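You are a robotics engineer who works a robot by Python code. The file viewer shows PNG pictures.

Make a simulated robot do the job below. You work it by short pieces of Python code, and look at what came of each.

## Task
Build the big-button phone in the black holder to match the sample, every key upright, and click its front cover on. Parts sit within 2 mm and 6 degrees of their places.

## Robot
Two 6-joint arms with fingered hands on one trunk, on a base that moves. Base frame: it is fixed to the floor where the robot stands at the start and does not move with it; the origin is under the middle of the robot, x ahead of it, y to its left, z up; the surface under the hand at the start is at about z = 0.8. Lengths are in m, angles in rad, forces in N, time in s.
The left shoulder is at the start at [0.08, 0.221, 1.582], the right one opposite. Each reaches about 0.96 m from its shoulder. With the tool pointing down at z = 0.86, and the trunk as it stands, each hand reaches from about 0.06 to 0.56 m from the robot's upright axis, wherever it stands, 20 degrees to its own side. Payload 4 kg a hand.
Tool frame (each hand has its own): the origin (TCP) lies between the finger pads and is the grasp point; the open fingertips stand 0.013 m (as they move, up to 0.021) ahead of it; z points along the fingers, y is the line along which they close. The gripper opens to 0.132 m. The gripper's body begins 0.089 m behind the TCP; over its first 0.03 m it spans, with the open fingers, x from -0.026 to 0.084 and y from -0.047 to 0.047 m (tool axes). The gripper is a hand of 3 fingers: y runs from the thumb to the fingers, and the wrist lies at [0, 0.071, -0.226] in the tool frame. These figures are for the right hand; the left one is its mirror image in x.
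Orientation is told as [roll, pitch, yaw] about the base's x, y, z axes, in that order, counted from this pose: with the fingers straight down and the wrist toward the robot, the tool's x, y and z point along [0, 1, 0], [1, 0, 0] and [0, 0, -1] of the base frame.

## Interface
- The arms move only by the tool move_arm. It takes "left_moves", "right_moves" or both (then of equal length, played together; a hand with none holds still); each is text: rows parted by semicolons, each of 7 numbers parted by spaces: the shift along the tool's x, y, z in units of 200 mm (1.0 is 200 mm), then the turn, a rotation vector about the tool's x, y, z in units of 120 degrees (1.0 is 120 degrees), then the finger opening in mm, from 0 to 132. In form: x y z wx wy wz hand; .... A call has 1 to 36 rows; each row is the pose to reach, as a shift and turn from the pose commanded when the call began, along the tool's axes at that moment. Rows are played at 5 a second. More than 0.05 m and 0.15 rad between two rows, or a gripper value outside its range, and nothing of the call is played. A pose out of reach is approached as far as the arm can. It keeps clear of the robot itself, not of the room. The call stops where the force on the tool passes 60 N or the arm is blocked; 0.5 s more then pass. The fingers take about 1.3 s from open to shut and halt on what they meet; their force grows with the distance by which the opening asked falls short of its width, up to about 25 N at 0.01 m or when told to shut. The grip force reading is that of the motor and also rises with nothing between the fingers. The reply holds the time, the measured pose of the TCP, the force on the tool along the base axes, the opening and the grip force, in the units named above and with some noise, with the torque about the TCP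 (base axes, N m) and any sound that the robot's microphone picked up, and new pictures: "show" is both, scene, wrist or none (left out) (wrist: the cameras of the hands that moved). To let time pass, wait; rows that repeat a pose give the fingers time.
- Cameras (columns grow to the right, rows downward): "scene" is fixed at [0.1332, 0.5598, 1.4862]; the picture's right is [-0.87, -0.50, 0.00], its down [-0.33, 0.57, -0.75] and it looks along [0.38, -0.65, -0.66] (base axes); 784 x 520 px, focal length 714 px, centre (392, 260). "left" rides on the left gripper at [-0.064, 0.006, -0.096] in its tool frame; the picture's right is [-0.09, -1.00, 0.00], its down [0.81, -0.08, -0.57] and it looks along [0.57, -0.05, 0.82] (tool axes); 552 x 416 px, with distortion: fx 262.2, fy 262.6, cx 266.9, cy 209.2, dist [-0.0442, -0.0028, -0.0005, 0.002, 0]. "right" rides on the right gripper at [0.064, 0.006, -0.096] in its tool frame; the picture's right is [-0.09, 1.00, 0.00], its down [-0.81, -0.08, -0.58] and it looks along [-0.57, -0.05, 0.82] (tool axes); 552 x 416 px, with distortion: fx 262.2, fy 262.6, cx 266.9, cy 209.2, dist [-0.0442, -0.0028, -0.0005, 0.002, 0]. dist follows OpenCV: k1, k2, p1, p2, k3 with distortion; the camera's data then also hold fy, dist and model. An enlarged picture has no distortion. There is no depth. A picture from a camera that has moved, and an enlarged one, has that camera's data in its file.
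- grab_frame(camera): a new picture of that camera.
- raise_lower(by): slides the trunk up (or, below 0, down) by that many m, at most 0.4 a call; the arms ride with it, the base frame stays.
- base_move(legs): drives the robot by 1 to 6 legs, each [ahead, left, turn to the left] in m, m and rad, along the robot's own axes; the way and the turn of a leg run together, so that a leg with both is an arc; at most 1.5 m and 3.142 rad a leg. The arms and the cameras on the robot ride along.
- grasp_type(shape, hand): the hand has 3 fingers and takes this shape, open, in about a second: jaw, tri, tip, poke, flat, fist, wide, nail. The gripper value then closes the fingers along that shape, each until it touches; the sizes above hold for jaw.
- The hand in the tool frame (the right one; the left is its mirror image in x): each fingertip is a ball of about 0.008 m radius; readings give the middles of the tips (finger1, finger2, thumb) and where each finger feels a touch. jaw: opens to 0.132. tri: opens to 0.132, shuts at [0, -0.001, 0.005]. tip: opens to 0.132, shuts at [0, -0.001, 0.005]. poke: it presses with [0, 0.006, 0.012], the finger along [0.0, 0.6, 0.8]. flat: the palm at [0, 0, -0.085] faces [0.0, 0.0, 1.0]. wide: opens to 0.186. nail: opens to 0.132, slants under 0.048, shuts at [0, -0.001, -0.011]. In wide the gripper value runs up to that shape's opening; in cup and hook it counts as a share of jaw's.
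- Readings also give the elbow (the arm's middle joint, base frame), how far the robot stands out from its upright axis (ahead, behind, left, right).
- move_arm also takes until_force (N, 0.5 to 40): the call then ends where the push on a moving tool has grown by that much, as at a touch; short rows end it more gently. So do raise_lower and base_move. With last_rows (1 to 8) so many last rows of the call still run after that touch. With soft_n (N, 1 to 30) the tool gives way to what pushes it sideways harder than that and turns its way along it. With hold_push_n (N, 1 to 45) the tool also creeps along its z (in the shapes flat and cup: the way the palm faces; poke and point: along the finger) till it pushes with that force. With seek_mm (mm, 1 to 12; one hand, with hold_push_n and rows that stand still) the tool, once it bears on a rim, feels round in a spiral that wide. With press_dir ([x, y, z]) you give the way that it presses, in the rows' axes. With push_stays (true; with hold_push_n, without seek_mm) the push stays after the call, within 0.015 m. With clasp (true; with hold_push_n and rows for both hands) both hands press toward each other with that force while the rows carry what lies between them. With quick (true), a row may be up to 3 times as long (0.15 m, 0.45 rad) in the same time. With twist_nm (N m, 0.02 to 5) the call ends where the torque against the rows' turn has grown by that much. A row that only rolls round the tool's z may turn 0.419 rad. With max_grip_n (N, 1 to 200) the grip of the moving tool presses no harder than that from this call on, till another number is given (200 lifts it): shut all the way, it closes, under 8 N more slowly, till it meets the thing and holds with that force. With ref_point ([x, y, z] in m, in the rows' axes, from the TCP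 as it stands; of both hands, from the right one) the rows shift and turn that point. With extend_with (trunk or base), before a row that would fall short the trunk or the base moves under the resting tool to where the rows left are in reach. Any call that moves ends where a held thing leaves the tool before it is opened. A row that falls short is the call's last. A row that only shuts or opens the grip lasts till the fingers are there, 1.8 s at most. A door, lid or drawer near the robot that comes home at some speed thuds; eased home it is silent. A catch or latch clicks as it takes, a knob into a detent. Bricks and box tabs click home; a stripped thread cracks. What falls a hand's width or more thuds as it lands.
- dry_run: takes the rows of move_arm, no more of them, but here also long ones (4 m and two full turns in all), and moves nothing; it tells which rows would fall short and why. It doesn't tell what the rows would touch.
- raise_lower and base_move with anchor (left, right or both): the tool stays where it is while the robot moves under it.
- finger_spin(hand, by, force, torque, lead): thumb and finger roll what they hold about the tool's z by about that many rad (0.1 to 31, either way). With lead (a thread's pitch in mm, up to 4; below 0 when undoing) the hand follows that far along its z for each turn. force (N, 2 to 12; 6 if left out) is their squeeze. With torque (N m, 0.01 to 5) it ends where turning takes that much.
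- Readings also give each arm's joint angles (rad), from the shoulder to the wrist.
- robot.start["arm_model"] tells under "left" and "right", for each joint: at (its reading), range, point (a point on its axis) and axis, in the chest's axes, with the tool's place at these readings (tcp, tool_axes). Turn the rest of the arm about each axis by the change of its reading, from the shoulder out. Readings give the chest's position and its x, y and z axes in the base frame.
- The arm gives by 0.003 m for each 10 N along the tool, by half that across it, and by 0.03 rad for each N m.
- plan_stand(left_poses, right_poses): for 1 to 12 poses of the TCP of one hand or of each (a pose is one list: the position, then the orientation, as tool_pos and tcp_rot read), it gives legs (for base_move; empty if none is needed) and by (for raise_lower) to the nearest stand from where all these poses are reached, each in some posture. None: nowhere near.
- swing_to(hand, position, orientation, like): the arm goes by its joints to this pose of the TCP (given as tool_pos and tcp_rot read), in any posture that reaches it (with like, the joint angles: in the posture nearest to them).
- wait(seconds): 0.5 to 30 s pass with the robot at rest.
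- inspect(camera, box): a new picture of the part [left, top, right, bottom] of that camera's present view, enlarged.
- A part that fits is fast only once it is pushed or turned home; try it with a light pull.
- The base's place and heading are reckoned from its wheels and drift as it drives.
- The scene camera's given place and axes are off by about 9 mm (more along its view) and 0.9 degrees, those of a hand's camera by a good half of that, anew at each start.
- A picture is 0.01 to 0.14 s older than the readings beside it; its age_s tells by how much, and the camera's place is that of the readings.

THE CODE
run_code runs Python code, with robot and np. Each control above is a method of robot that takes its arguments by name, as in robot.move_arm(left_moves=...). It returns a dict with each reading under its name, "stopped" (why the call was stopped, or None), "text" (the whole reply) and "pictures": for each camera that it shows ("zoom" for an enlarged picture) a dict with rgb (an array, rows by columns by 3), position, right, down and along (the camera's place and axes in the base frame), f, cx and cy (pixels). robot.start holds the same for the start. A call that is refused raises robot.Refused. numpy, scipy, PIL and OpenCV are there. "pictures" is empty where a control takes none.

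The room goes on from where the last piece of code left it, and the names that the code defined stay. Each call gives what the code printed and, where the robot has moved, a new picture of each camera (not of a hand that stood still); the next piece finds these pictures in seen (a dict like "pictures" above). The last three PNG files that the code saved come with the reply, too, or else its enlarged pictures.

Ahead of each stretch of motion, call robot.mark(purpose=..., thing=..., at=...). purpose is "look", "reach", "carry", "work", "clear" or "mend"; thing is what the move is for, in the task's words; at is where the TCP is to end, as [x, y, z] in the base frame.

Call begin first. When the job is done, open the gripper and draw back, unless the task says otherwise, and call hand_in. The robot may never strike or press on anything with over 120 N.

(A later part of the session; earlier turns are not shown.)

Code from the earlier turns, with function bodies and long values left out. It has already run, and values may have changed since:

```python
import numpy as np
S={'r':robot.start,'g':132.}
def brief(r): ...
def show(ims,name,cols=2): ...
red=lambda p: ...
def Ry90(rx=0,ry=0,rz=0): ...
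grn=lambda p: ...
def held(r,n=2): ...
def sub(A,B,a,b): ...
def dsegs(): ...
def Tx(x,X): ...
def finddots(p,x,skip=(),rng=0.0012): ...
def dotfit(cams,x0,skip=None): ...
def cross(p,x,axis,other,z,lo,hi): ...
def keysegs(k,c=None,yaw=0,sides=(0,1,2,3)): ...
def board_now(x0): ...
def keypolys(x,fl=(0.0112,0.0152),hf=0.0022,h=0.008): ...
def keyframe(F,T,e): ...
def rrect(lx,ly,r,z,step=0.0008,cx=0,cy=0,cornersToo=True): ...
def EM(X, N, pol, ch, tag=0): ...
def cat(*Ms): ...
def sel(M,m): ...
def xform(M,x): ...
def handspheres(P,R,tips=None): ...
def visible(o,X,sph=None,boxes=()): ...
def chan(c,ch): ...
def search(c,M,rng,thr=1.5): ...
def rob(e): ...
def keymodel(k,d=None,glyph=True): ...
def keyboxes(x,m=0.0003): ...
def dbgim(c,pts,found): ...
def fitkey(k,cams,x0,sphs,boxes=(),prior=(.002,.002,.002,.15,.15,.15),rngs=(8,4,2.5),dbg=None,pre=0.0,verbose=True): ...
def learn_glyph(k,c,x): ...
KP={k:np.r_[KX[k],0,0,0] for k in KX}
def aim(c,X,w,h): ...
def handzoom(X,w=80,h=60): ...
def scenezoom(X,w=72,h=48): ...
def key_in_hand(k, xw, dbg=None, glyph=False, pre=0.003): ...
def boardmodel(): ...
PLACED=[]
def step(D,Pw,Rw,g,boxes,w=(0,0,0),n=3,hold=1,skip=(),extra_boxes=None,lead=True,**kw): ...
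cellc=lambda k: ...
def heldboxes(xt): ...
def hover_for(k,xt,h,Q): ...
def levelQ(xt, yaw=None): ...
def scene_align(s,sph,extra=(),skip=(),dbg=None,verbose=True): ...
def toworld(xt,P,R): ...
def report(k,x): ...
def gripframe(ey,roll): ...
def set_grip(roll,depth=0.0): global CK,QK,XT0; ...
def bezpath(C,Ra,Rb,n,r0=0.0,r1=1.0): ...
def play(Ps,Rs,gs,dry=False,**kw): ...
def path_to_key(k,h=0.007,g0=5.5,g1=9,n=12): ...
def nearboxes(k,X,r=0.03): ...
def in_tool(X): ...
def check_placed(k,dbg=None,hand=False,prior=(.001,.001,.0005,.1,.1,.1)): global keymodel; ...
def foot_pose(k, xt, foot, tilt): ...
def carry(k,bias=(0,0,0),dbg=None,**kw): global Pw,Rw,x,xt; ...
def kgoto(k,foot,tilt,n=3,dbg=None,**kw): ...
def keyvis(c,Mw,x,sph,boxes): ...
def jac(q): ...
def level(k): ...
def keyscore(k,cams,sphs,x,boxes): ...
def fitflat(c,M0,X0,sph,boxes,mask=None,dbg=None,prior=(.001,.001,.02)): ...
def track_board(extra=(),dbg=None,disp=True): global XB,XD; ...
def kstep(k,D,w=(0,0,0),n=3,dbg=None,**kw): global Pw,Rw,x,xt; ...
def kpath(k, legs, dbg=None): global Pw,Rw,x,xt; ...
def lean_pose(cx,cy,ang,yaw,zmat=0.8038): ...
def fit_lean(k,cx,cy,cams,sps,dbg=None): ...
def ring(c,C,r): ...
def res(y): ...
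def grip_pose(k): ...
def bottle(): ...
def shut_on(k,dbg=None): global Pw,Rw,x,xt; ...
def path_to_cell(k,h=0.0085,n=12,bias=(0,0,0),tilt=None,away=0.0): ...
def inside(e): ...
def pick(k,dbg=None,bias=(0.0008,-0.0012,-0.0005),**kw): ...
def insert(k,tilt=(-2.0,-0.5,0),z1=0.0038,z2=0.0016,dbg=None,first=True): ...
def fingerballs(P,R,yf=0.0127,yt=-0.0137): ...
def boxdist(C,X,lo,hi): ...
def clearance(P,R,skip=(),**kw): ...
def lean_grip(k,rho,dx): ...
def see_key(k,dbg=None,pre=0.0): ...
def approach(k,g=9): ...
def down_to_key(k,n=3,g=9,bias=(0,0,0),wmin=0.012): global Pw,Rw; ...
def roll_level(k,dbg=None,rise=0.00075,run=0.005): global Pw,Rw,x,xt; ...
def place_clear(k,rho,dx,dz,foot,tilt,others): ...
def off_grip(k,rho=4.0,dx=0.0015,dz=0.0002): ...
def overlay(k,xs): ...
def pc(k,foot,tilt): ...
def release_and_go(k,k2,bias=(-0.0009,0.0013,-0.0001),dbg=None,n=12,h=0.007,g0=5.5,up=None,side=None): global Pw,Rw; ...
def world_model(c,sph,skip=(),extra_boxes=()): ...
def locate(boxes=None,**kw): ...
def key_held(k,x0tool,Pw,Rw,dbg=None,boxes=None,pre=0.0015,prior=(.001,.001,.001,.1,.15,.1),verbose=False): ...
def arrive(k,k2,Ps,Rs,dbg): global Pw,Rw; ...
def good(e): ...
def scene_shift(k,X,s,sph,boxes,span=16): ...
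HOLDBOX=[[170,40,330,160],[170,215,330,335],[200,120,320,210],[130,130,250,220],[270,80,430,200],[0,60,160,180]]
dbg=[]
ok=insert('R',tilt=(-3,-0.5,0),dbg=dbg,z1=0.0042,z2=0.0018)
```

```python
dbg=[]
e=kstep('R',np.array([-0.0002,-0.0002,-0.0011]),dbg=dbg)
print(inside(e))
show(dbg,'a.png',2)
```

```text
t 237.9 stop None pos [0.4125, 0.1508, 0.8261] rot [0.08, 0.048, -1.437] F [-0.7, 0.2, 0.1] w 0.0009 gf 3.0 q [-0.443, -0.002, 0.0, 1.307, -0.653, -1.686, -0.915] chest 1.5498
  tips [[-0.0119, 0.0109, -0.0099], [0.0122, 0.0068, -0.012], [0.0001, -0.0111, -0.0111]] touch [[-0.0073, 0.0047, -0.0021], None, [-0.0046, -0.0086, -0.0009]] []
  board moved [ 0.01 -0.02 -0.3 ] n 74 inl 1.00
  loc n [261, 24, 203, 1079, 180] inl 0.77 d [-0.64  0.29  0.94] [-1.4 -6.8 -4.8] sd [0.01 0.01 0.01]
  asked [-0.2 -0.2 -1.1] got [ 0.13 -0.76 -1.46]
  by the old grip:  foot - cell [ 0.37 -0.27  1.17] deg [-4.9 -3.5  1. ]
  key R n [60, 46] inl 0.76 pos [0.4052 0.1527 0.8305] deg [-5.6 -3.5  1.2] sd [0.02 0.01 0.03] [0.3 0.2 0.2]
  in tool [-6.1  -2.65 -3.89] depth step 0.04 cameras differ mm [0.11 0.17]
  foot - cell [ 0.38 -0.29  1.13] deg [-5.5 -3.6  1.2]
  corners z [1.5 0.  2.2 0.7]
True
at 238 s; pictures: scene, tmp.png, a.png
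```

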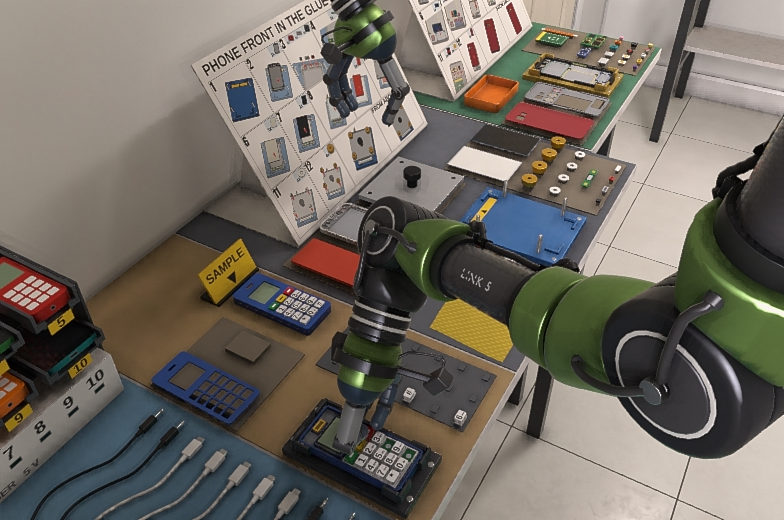

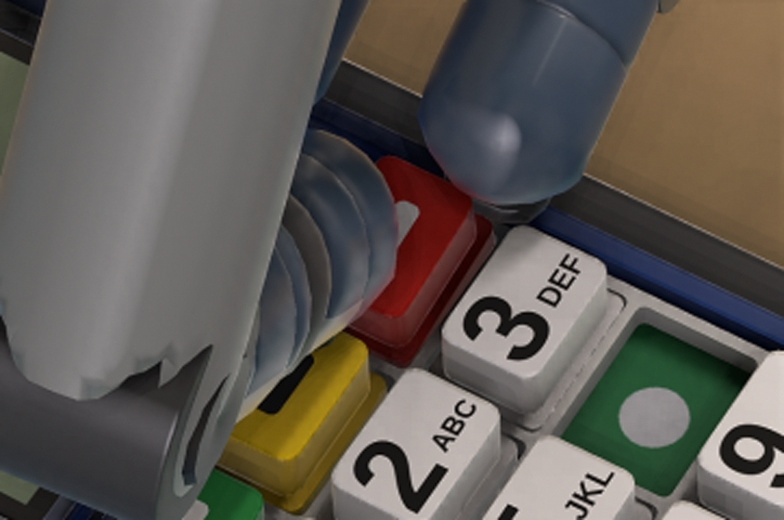

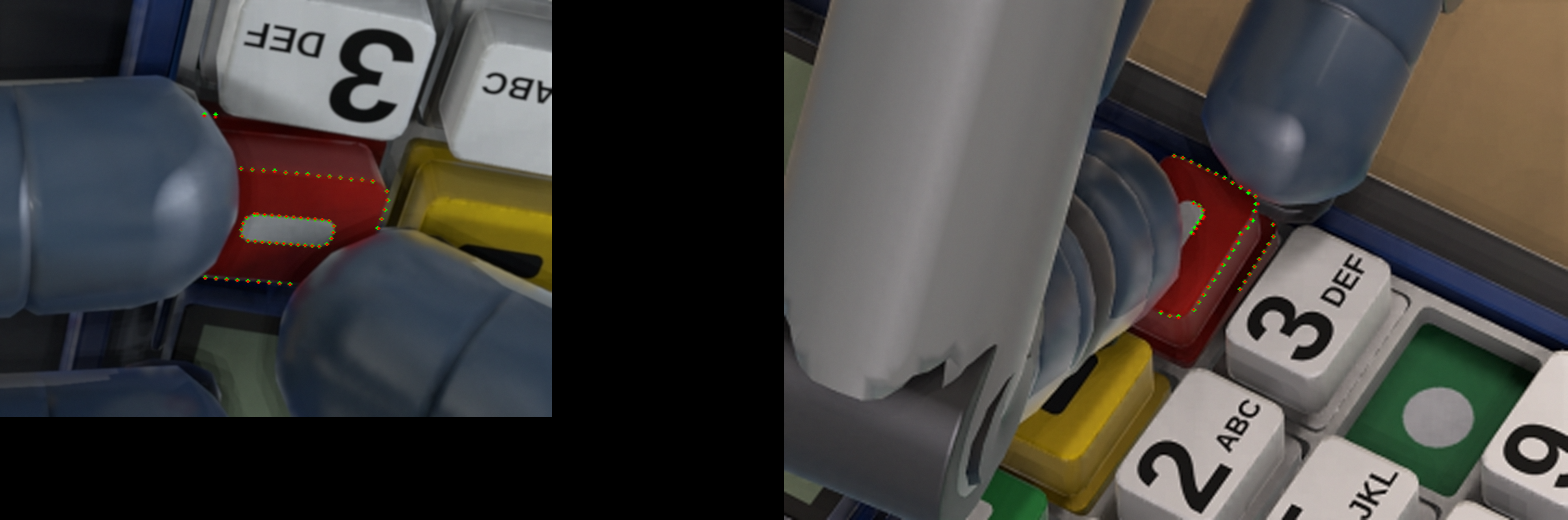

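```python
dbg=[]
level('6'); print(off_grip('6',4.0,0.0005,0.0)[0])
flat=release_and_go('R','6',dbg=dbg,n=10,g0=4.6,side=(0,-0.0007,0.0004),bias=(0,0.0012,0))
print(flat,KP['6'])
brief(S['r'])
show(dbg,'a.png',2)
```

```text
[0.3367 0.0685 0.8105]
every row is in reach
t 238.9 stop None pos [0.4124, 0.1507, 0.8261] rot [0.08, 0.048, -1.437] F [-0.1, 0.1, 0.1] w 0.0044 gf 0.1 q [-0.443, -0.002, 0.0, 1.307, -0.653, -1.686, -0.915] chest 1.5498
t 241.5 stop None pos [0.3397, 0.0715, 0.8175] rot [0.082, 0.149, -1.423] F [-0.6, -0.6, -0.3] w 0.0091 gf 0.1 q [-0.789, 0.026, 0.0, 1.215, -0.552, -1.895, -0.609] chest 1.5498
  board moved [-0.02  0.01 -0.19] n 74 inl 1.00
  display moved [0.   0.   0.01] n 88 inl 1.00
  loc n [99, 140, 180, 180, 36, 9, 119] inl 0.79 d [-2.07 -1.15 -0.3 ] [-0.   2.  -3.7] sd [0.02 0.01 0.02]
  err [ 0.89  0.66 -0.29] [ 2.2 10.6  4.4]
  placed 3 inl 0.72 top - seat [-0.22 -0.03 -0.  ] deg [ 0.1 -0.3  0.5]
  placed 2 inl 0.75 top - seat [ 0.26  0.04 -0.03] deg [ 0.1 -0.1  0.1]
  placed Y inl 0.71 top - seat [0.36 0.24 0.03] deg [ 0.3 -0.8  0.2]
  placed R inl 0.93 top - seat [ 0.17 -0.01 -0.25] deg [-0.1  1.1  0.2]
  key 6 n [139, 89] inl 0.72 pos [0.3296 0.0693 0.8146] deg [0.4 0.6 0.4] sd [0.01 0.01 0.02] [0.2 0.1 0.1]
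True [0.3296 0.0693 0.8147 0.0065 0.0098 0.0072]
t 241.5 stop None pos [0.3397, 0.0715, 0.8175] rot [0.082, 0.149, -1.423] F [-0.6, -0.6, -0.3] w 0.0091 gf 0.1 q [-0.789, 0.026, 0.0, 1.215, -0.552, -1.895, -0.609] chest 1.5498
at 242 s; pictures: scene, left, tmp.png, a.png
```

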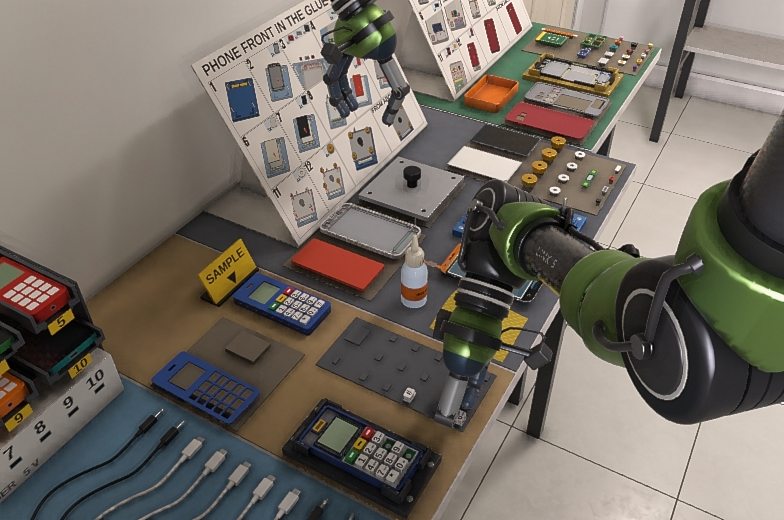

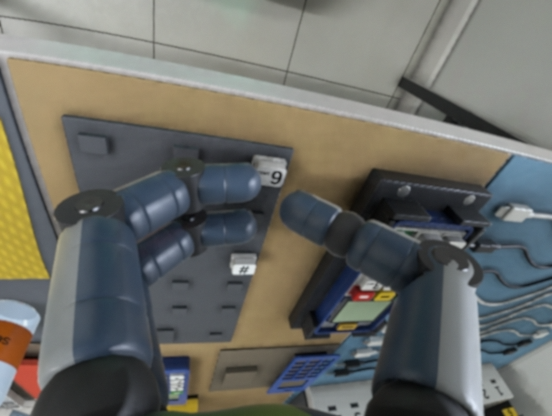

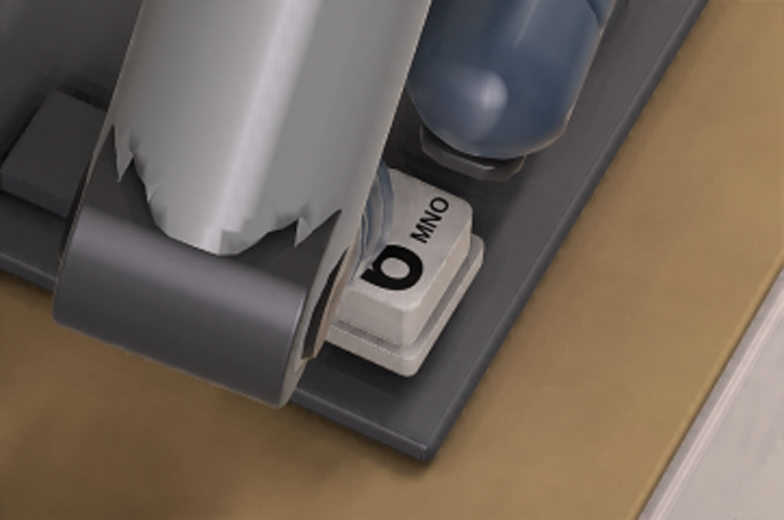

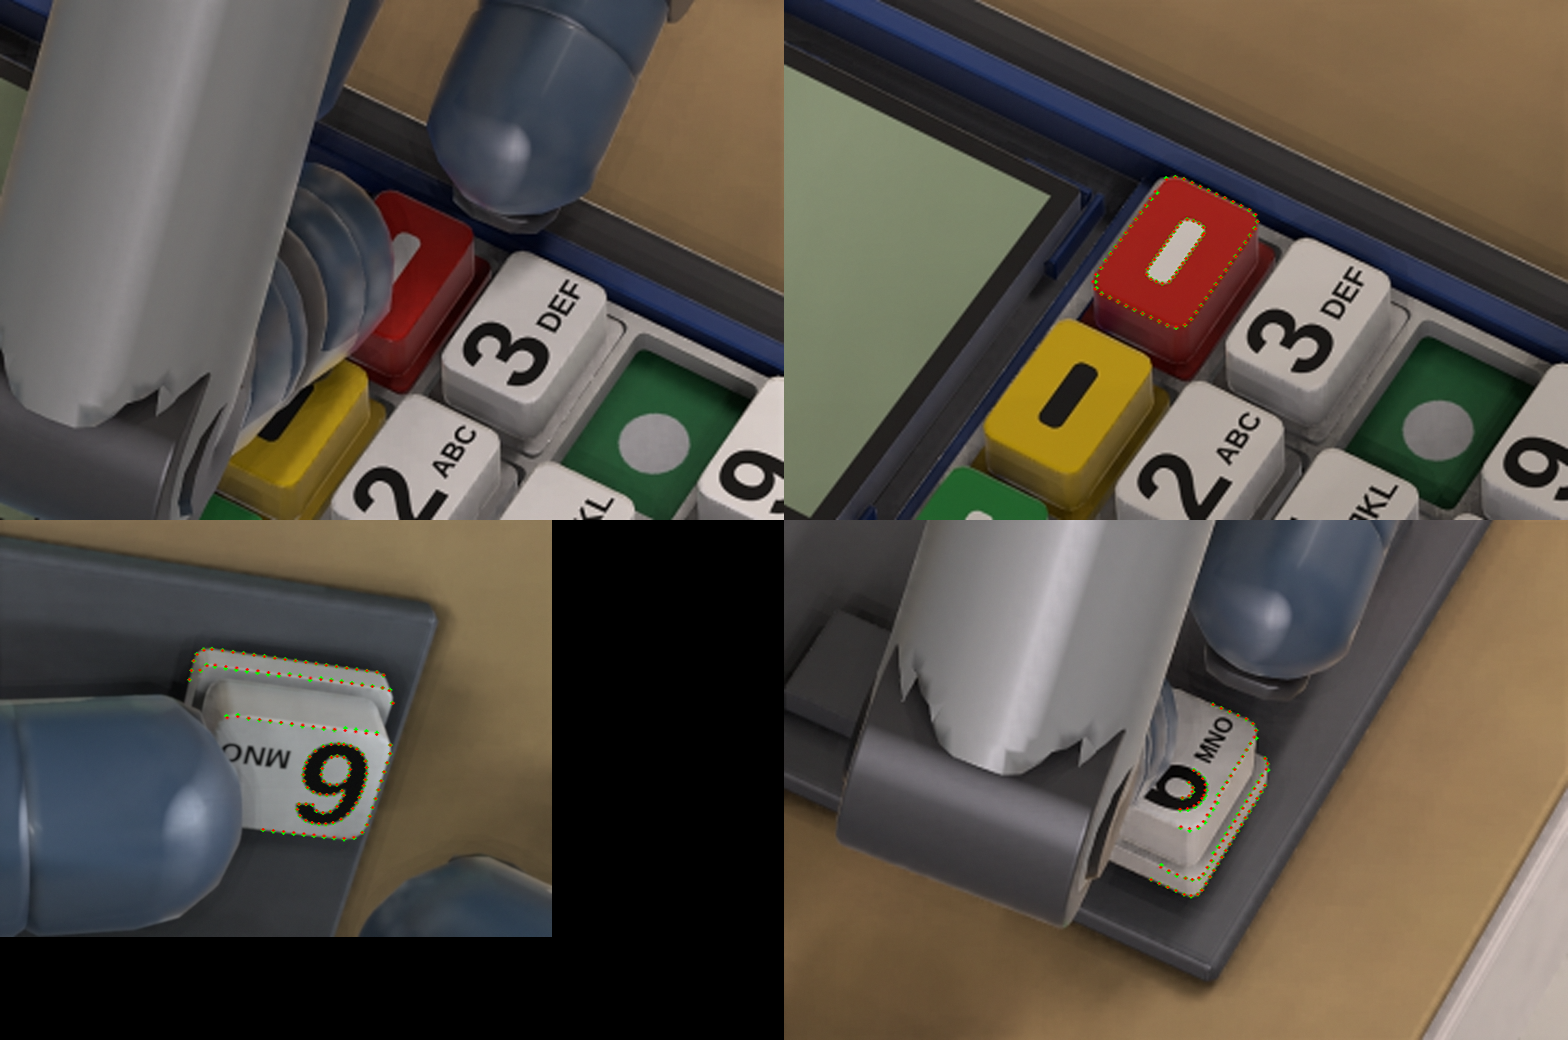

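```python
dbg=[]
level('6'); print(off_grip('6',4.0,0.0005,0.0)[0])
if approach('6') and shut_on('6',dbg):
    ok=carry('6',bias=(-0.0005,-0.0016,-0.0003),dbg=dbg,n=11,h=0.0103,tilt=np.radians([-3,-0.5,0]))
    print(ok)
brief(S['r'])
show(dbg,'a.png',2)
```

```text
[0.3368 0.0686 0.8105]
t 242.5 stop None pos [0.3385, 0.0672, 0.8099] rot [0.082, 0.149, -1.423] F [-0.6, 0.2, -0.5] w 0.0091 gf 0.0 q [-0.796, 0.037, 0.0, 1.182, -0.543, -1.88, -0.59] chest 1.5498
  tips [[-0.0117, 0.012, -0.0106], [0.0118, 0.0119, -0.0119], [-0.0001, -0.0129, -0.0124]] touch None []
  loc n [100, 133, 149, 148, 41, 150] inl 0.76 d [-2.19  0.72  1.02] [ 1.7  2.  -2.7] sd [0.03 0.02 0.04]
  asked [-0.73 -1.44 -6.61] [0. 0. 0.] got [-1.31 -2.44 -6.28] [ 1.7 -0.   1. ]
  hand - grip pose [-0.45 -0.64  0.43] [ 0.2  0.6 -0.1]
t 243.3 stop None pos [0.3385, 0.0673, 0.81] rot [0.082, 0.149, -1.423] F [0.4, -0.3, 0.8] w 0.0017 gf 3.1 q [-0.796, 0.037, 0.0, 1.183, -0.543, -1.881, -0.59] chest 1.5498
  tips [[-0.0119, 0.0098, -0.011], [0.0119, 0.0067, -0.0111], [-0.0004, -0.0113, -0.0107]] touch [[-0.0074, 0.0045, -0.0023], None, [-0.0049, -0.0082, -0.0017]] []
  loc n [107, 139, 139, 37, 119] inl 0.81 d [-1.66  0.39  0.72] [6.  4.2 3.3] sd [0.06 0.03 0.05]
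  key 6 n [108, 30] inl 0.68 pos [0.3303 0.0684 0.8143] deg [0.9 0.2 2.2] sd [0.03 0.02 0.05] [0.3 0.2 0.2]
  in tool [-6.11 -2.27 -3.77] depth step 0.00 cameras differ mm [0. 0.]
  held True ok True
every row is in reach
t 245.8 stop None pos [0.386, 0.1501, 0.8363] rot [0.086, 0.086, -1.436] F [-0.8, 0.1, 1.1] w 0.002 gf 3.0 q [-0.501, -0.061, 0.0, 1.391, -0.668, -1.758, -0.885] chest 1.5498
  held True [[-0.0062, 0.0045, -0.0018], None, [-0.0049, -0.0078, -0.0012]]
  loc n [238, 61, 329, 811, 183] inl 0.86 d [-0.83  0.63  0.08] [-3.7 -2.8 -3.2] sd [0.01 0.01 0.02]
  err [-0.03  0.53  0.34] [-9.3 -9.1 -8.3]
  key 6 n [107, 83] inl 0.77 pos [0.3782 0.1514 0.8403] deg [-0.4  0.3  1.3] sd [0.01 0.01 0.02] [0.3 0.1 0.2]
  in tool [-6.43 -1.86 -4.33] depth step -0.69 cameras differ mm [-0.07 -0.15]
  foot - cell [-1.01 -0.94 10.78] deg [-0.3  0.2  1.3]
True
t 245.8 stop None pos [0.386, 0.1501, 0.8363] rot [0.086, 0.086, -1.436] F [-0.8, 0.1, 1.1] w 0.002 gf 3.0 q [-0.501, -0.061, 0.0, 1.391, -0.668, -1.758, -0.885] chest 1.5498
at 246 s; pictures: scene, left, tmp.png, a.png
```

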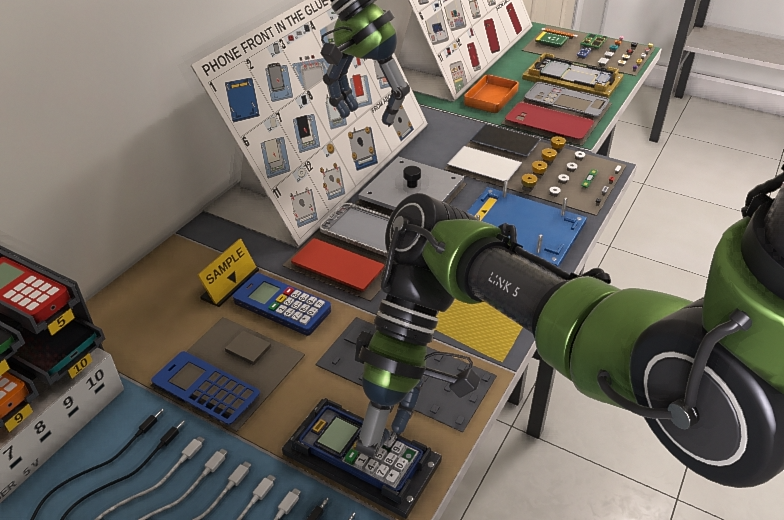

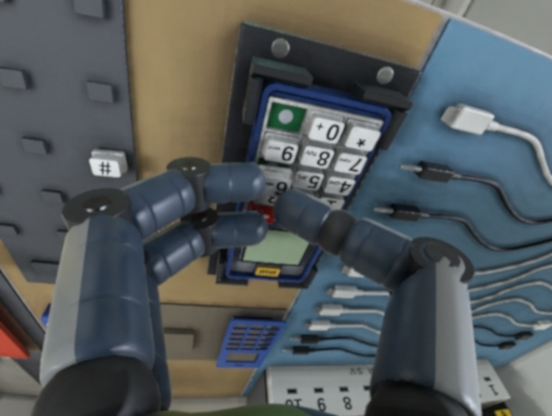

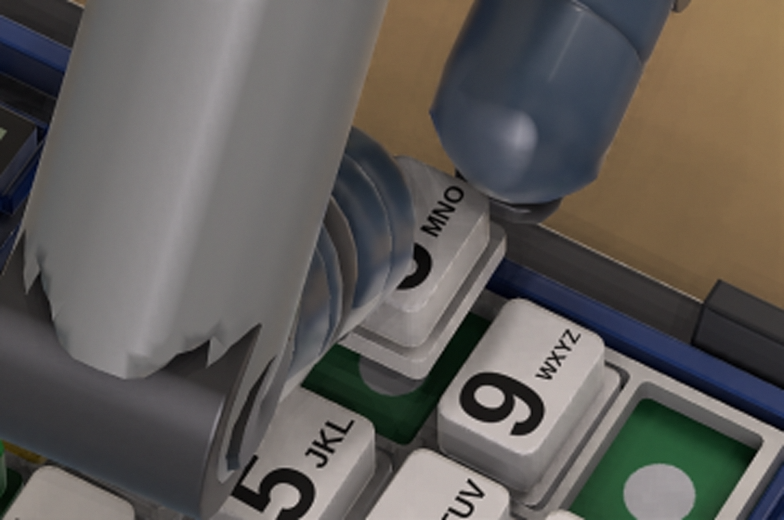

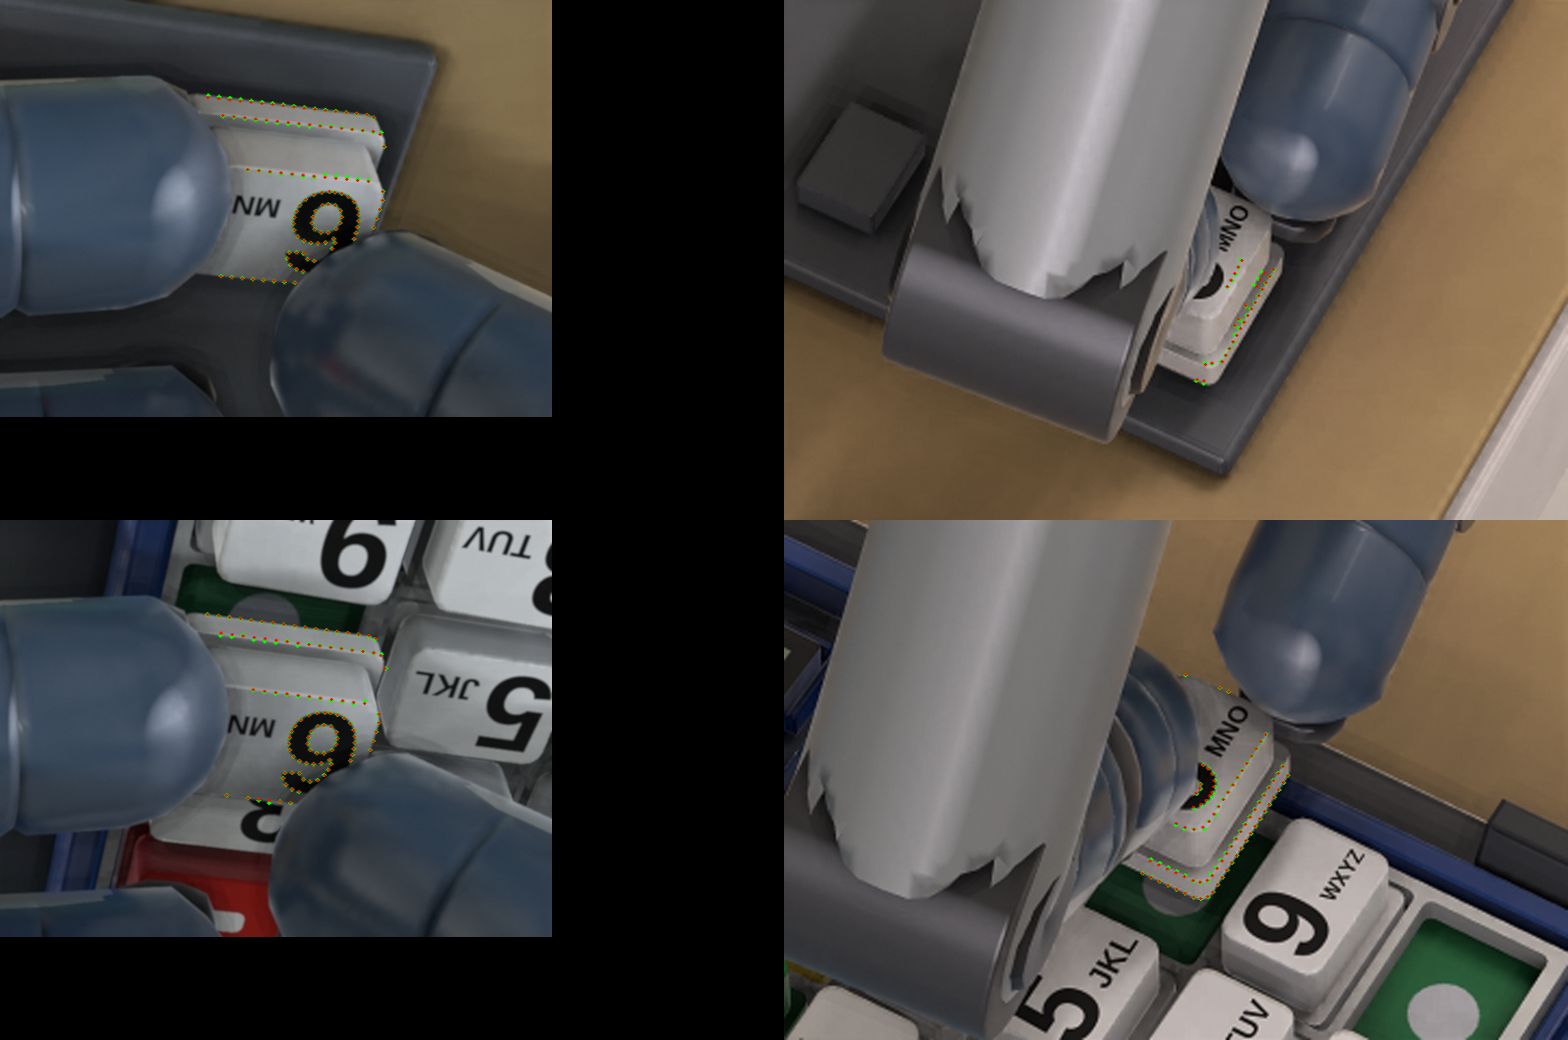

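```python
dbg=[]
ok=insert('6',tilt=(-3,-0.5,0),dbg=dbg,z1=0.0044,z2=0.0016)
print(ok)
brief(S['r'])
if dbg: show(dbg,'a.png',2)
```

```text
t 246.8 stop None pos [0.3871, 0.152, 0.8287] rot [0.078, 0.038, -1.455] F [-0.6, 1.2, 0.0] w 0.002 gf 2.9 q [-0.468, -0.075, 0.0, 1.398, -0.642, -1.696, -0.918] chest 1.5498
  tips [[-0.0119, 0.0098, -0.011], [0.0119, 0.0067, -0.0111], [-0.0004, -0.0113, -0.0107]] touch [[-0.0079, 0.0047, -0.0021], None, [-0.0055, -0.0074, -0.0019]] []
  board moved [-0.05  0.03  0.88] n 42 inl 1.00
  loc n [179, 97, 277, 736, 173] inl 0.85 d [-1.11  0.17  0.66] [-3.8 -1.6 -4.7] sd [0.01 0.01 0.02]
  asked [ 0.85  0.53 -6.36] got [ 0.82  1.44 -7.02]
  by the old grip:  foot - cell [-0.16  0.42  3.75] deg [-3.1  0.4  0.1]
  key 6 n [91, 81] inl 0.75 pos [0.3791 0.1531 0.8333] deg [-3.4  0.6  0.1] sd [0.01 0.01 0.02] [0.3 0.1 0.2]
  in tool [-6.44 -1.85 -4.38] depth step -0.07 cameras differ mm [-0.04 -0.06]
  foot - cell [-0.2   0.38  3.81] deg [-3.3  0.5  0. ]
  corners z [4.3 3.4 4.2 3.3]
t 247.9 stop None pos [0.3866, 0.1509, 0.826] rot [0.079, 0.036, -1.454] F [0.4, -0.5, 0.3] w 0.002 gf 3.1 q [-0.469, -0.073, 0.0, 1.389, -0.641, -1.691, -0.911] chest 1.5498
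  tips [[-0.0119, 0.0098, -0.011], [0.0119, 0.0067, -0.0111], [-0.0004, -0.0113, -0.0107]] touch [[-0.0079, 0.0051, -0.002], None, [-0.0056, -0.0078, -0.0017]] []
  board moved [0.   0.   0.02] n 42 inl 1.00
  loc n [144, 112, 238, 710, 157] inl 0.85 d [-0.8   0.53  1.48] [-3.8 -2.2 -5.9] sd [0.01 0.01 0.02]
  asked [ 0.17 -0.02 -2.31] got [-0.19 -0.74 -1.88]
  by the old grip:  foot - cell [-0.38 -0.37  1.92] deg [-3.4  0.4  0. ]
  key 6 n [76, 57] inl 0.78 pos [0.3789 0.1524 0.8314] deg [-3.8 -0.1  0.4] sd [0.02 0.01 0.02] [0.3 0.2 0.2]
  in tool [-6.43 -1.86 -4.39] depth step -0.06 cameras differ mm [-0.22 -0.34]
  foot - cell [-0.29 -0.41  1.93] deg [-3.7 -0.2  0.4]
  corners z [2.4 1.4 2.5 1.4]
False
t 247.9 stop None pos [0.3866, 0.1509, 0.826] rot [0.079, 0.036, -1.454] F [0.4, -0.5, 0.3] w 0.002 gf 3.1 q [-0.469, -0.073, 0.0, 1.389, -0.641, -1.691, -0.911] chest 1.5498
at 248 s; pictures: scene, left, tmp.png, a.png
```

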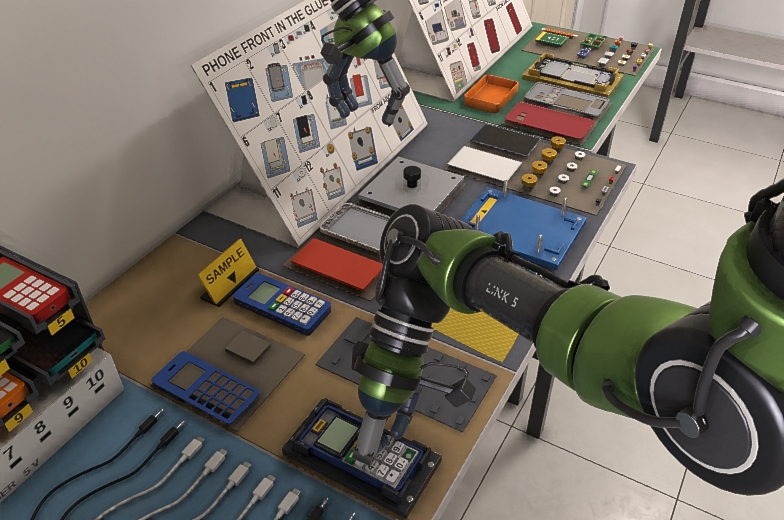

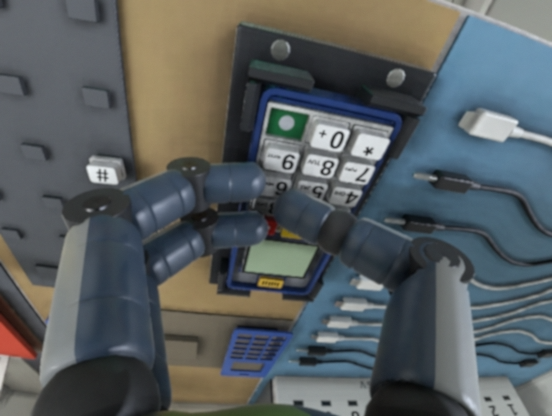

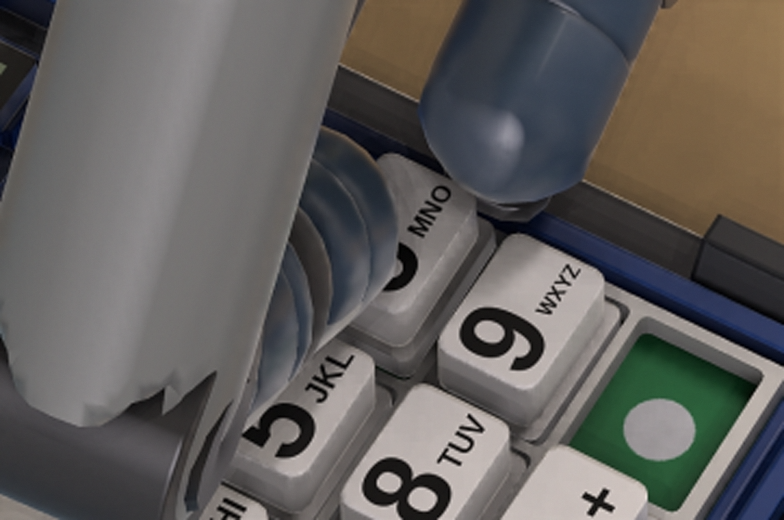

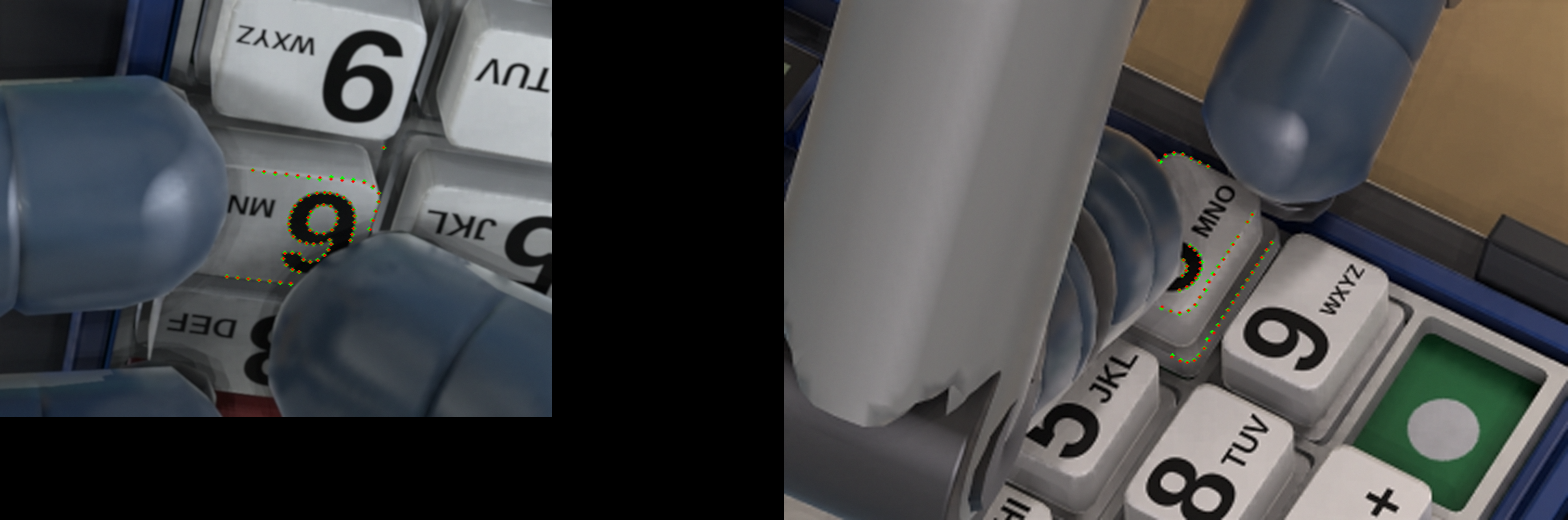

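```python
dbg=[]
e=kstep('6',np.array([0.0002,0.0006,-0.0007]),dbg=dbg)
print(inside(e))
show(dbg,'a.png',2)
```

```text
t 249.0 stop None pos [0.3874, 0.1524, 0.8251] rot [0.079, 0.036, -1.454] F [-1.0, -1.0, -0.1] w 0.0019 gf 3.3 q [-0.466, -0.073, 0.0, 1.384, -0.641, -1.686, -0.913] chest 1.5498
  tips [[-0.0121, 0.0109, -0.01], [0.0119, 0.0067, -0.0111], [-0.0001, -0.0099, -0.0117]] touch [[-0.0071, 0.0061, -0.0021], None, [-0.0054, -0.0083, -0.0023]] []
  board moved [-0.08  0.02 -0.02] n 42 inl 1.00
  loc n [142, 108, 238, 704, 149] inl 0.85 d [-1.05 -0.11  1.16] [-3.7 -2.2 -5.8] sd [0.01 0.01 0.02]
  asked [ 0.2  0.6 -0.7] got [ 0.55  0.85 -1.22]
  by the old grip:  foot - cell [0.34 0.42 0.71] deg [-3.7 -0.2  0.4]
  key 6 n [65, 43] inl 0.83 pos [0.3794 0.1528 0.8302] deg [-1.6 -0.7 -0.3] sd [0.02 0.01 0.03] [0.3 0.2 0.2]
  in tool [-6.49 -1.42 -4.47] depth step 0.00 cameras differ mm [0. 0.]
  foot - cell [0.41 0.29 0.76] deg [-1.5 -0.8 -0.3]
  corners z [0.9 0.5 1.  0.6]
True
at 249 s; pictures: scene, tmp.png, a.png
```

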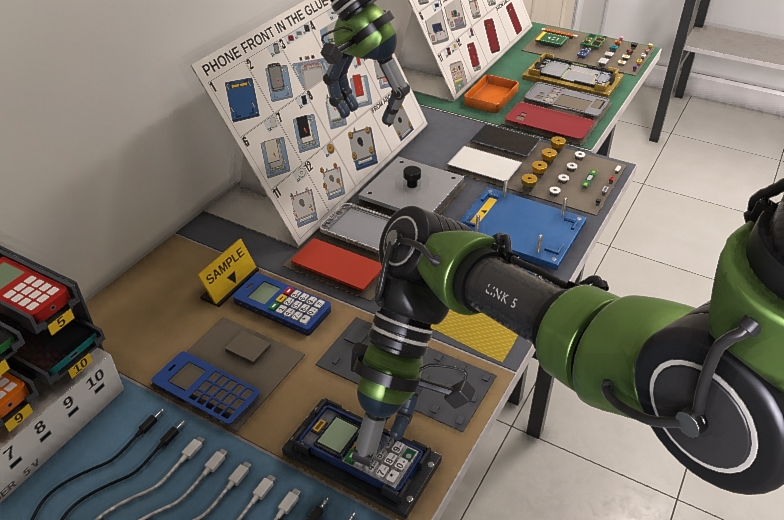

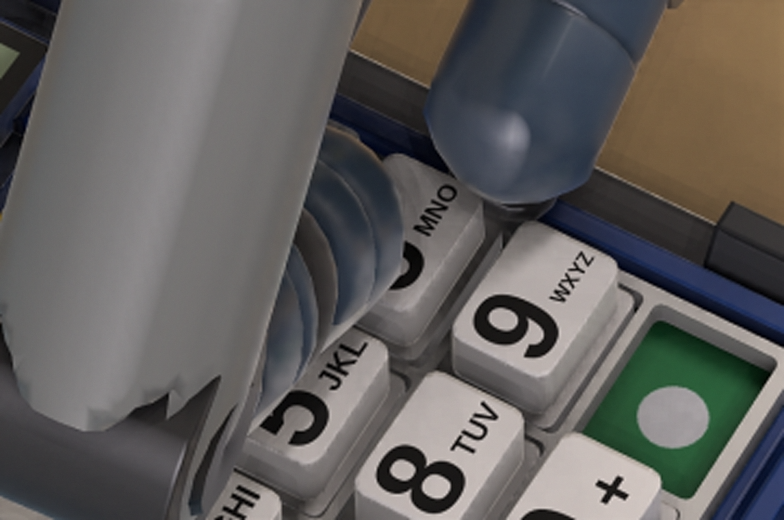

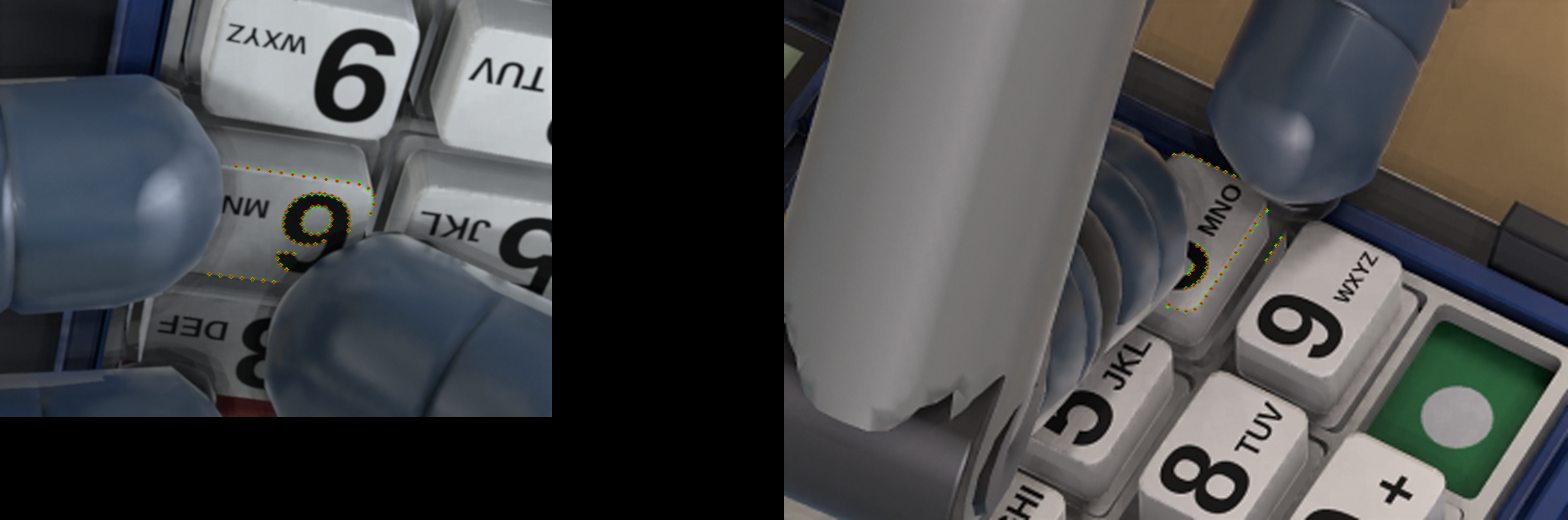

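```python
dbg=[]
level('#'); print(off_grip('#')[0])
flat=release_and_go('6','#',dbg=dbg,n=10,g0=5.3,side=(0,-0.0009,0.0006),bias=(-0.0005,0.0010,0))
print(flat,KP['#'])
brief(S['r'])
show(dbg,'a.png',2)
```

```text
[0.4065 0.0693 0.8107]
every row is in reach
t 249.7 stop None pos [0.3874, 0.1527, 0.8252] rot [0.079, 0.036, -1.454] F [0.3, -0.7, 0.7] w 0.0046 gf 0.2 q [-0.466, -0.073, 0.0, 1.384, -0.642, -1.688, -0.913] chest 1.5498
t 252.4 stop None pos [0.407, 0.0702, 0.8176] rot [0.091, 0.152, -1.376] F [-0.5, -0.6, -0.3] w 0.0086 gf 0.1 q [-0.668, 0.19, 0.0, 1.011, -0.593, -1.824, -0.642] chest 1.5498
  board moved [-0.01 -0.01  0.07] n 42 inl 1.00
  display moved [-0.   -0.    0.03] n 88 inl 1.00
  loc n [83, 309, 953, 858, 87, 61, 15] inl 0.73 d [-0.97 -0.52  0.64] [-3.7 -0.2 -4.6] sd [0.01 0.01 0.02]
  err [ 0.03 -0.58  0.55] [ 2.7  0.2 -2.5]
  placed 5 inl 0.79 top - seat [-0.12  0.11 -0.16] deg [ 0.2 -0.1  0.2]
  placed 3 inl 0.71 top - seat [-0.21 -0.04  0.07] deg [ 0.1 -0.1  0.2]
  placed 8 inl 0.77 top - seat [-0.17  0.06 -0.19] deg [0.4 0.2 0.1]
  placed 9 inl 0.85 top - seat [ 0.25  0.14 -0.07] deg [ 0.1  0.2 -0.4]
  placed 2 inl 0.74 top - seat [ 0.31  0.13 -0.01] deg [-0.1 -0.1 -0. ]
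  placed 6 inl 0.96 top - seat [ 0.32  0.12 -0.08] deg [ 0.2  0.1 -0.2]
  key # n [88, 89] inl 0.81 pos [0.3982 0.0697 0.8146] deg [ 0.2 -0.8  2.8] sd [0.01 0.01 0.02] [0.2 0.1 0.1]
  glyph pts 77
True [ 0.3982  0.0697  0.8146  0.0027 -0.0139  0.0482]
t 252.4 stop None pos [0.407, 0.0702, 0.8176] rot [0.091, 0.152, -1.376] F [-0.5, -0.6, -0.3] w 0.0086 gf 0.1 q [-0.668, 0.19, 0.0, 1.011, -0.593, -1.824, -0.642] chest 1.5498
at 252 s; pictures: scene, left, tmp.png, a.png
```

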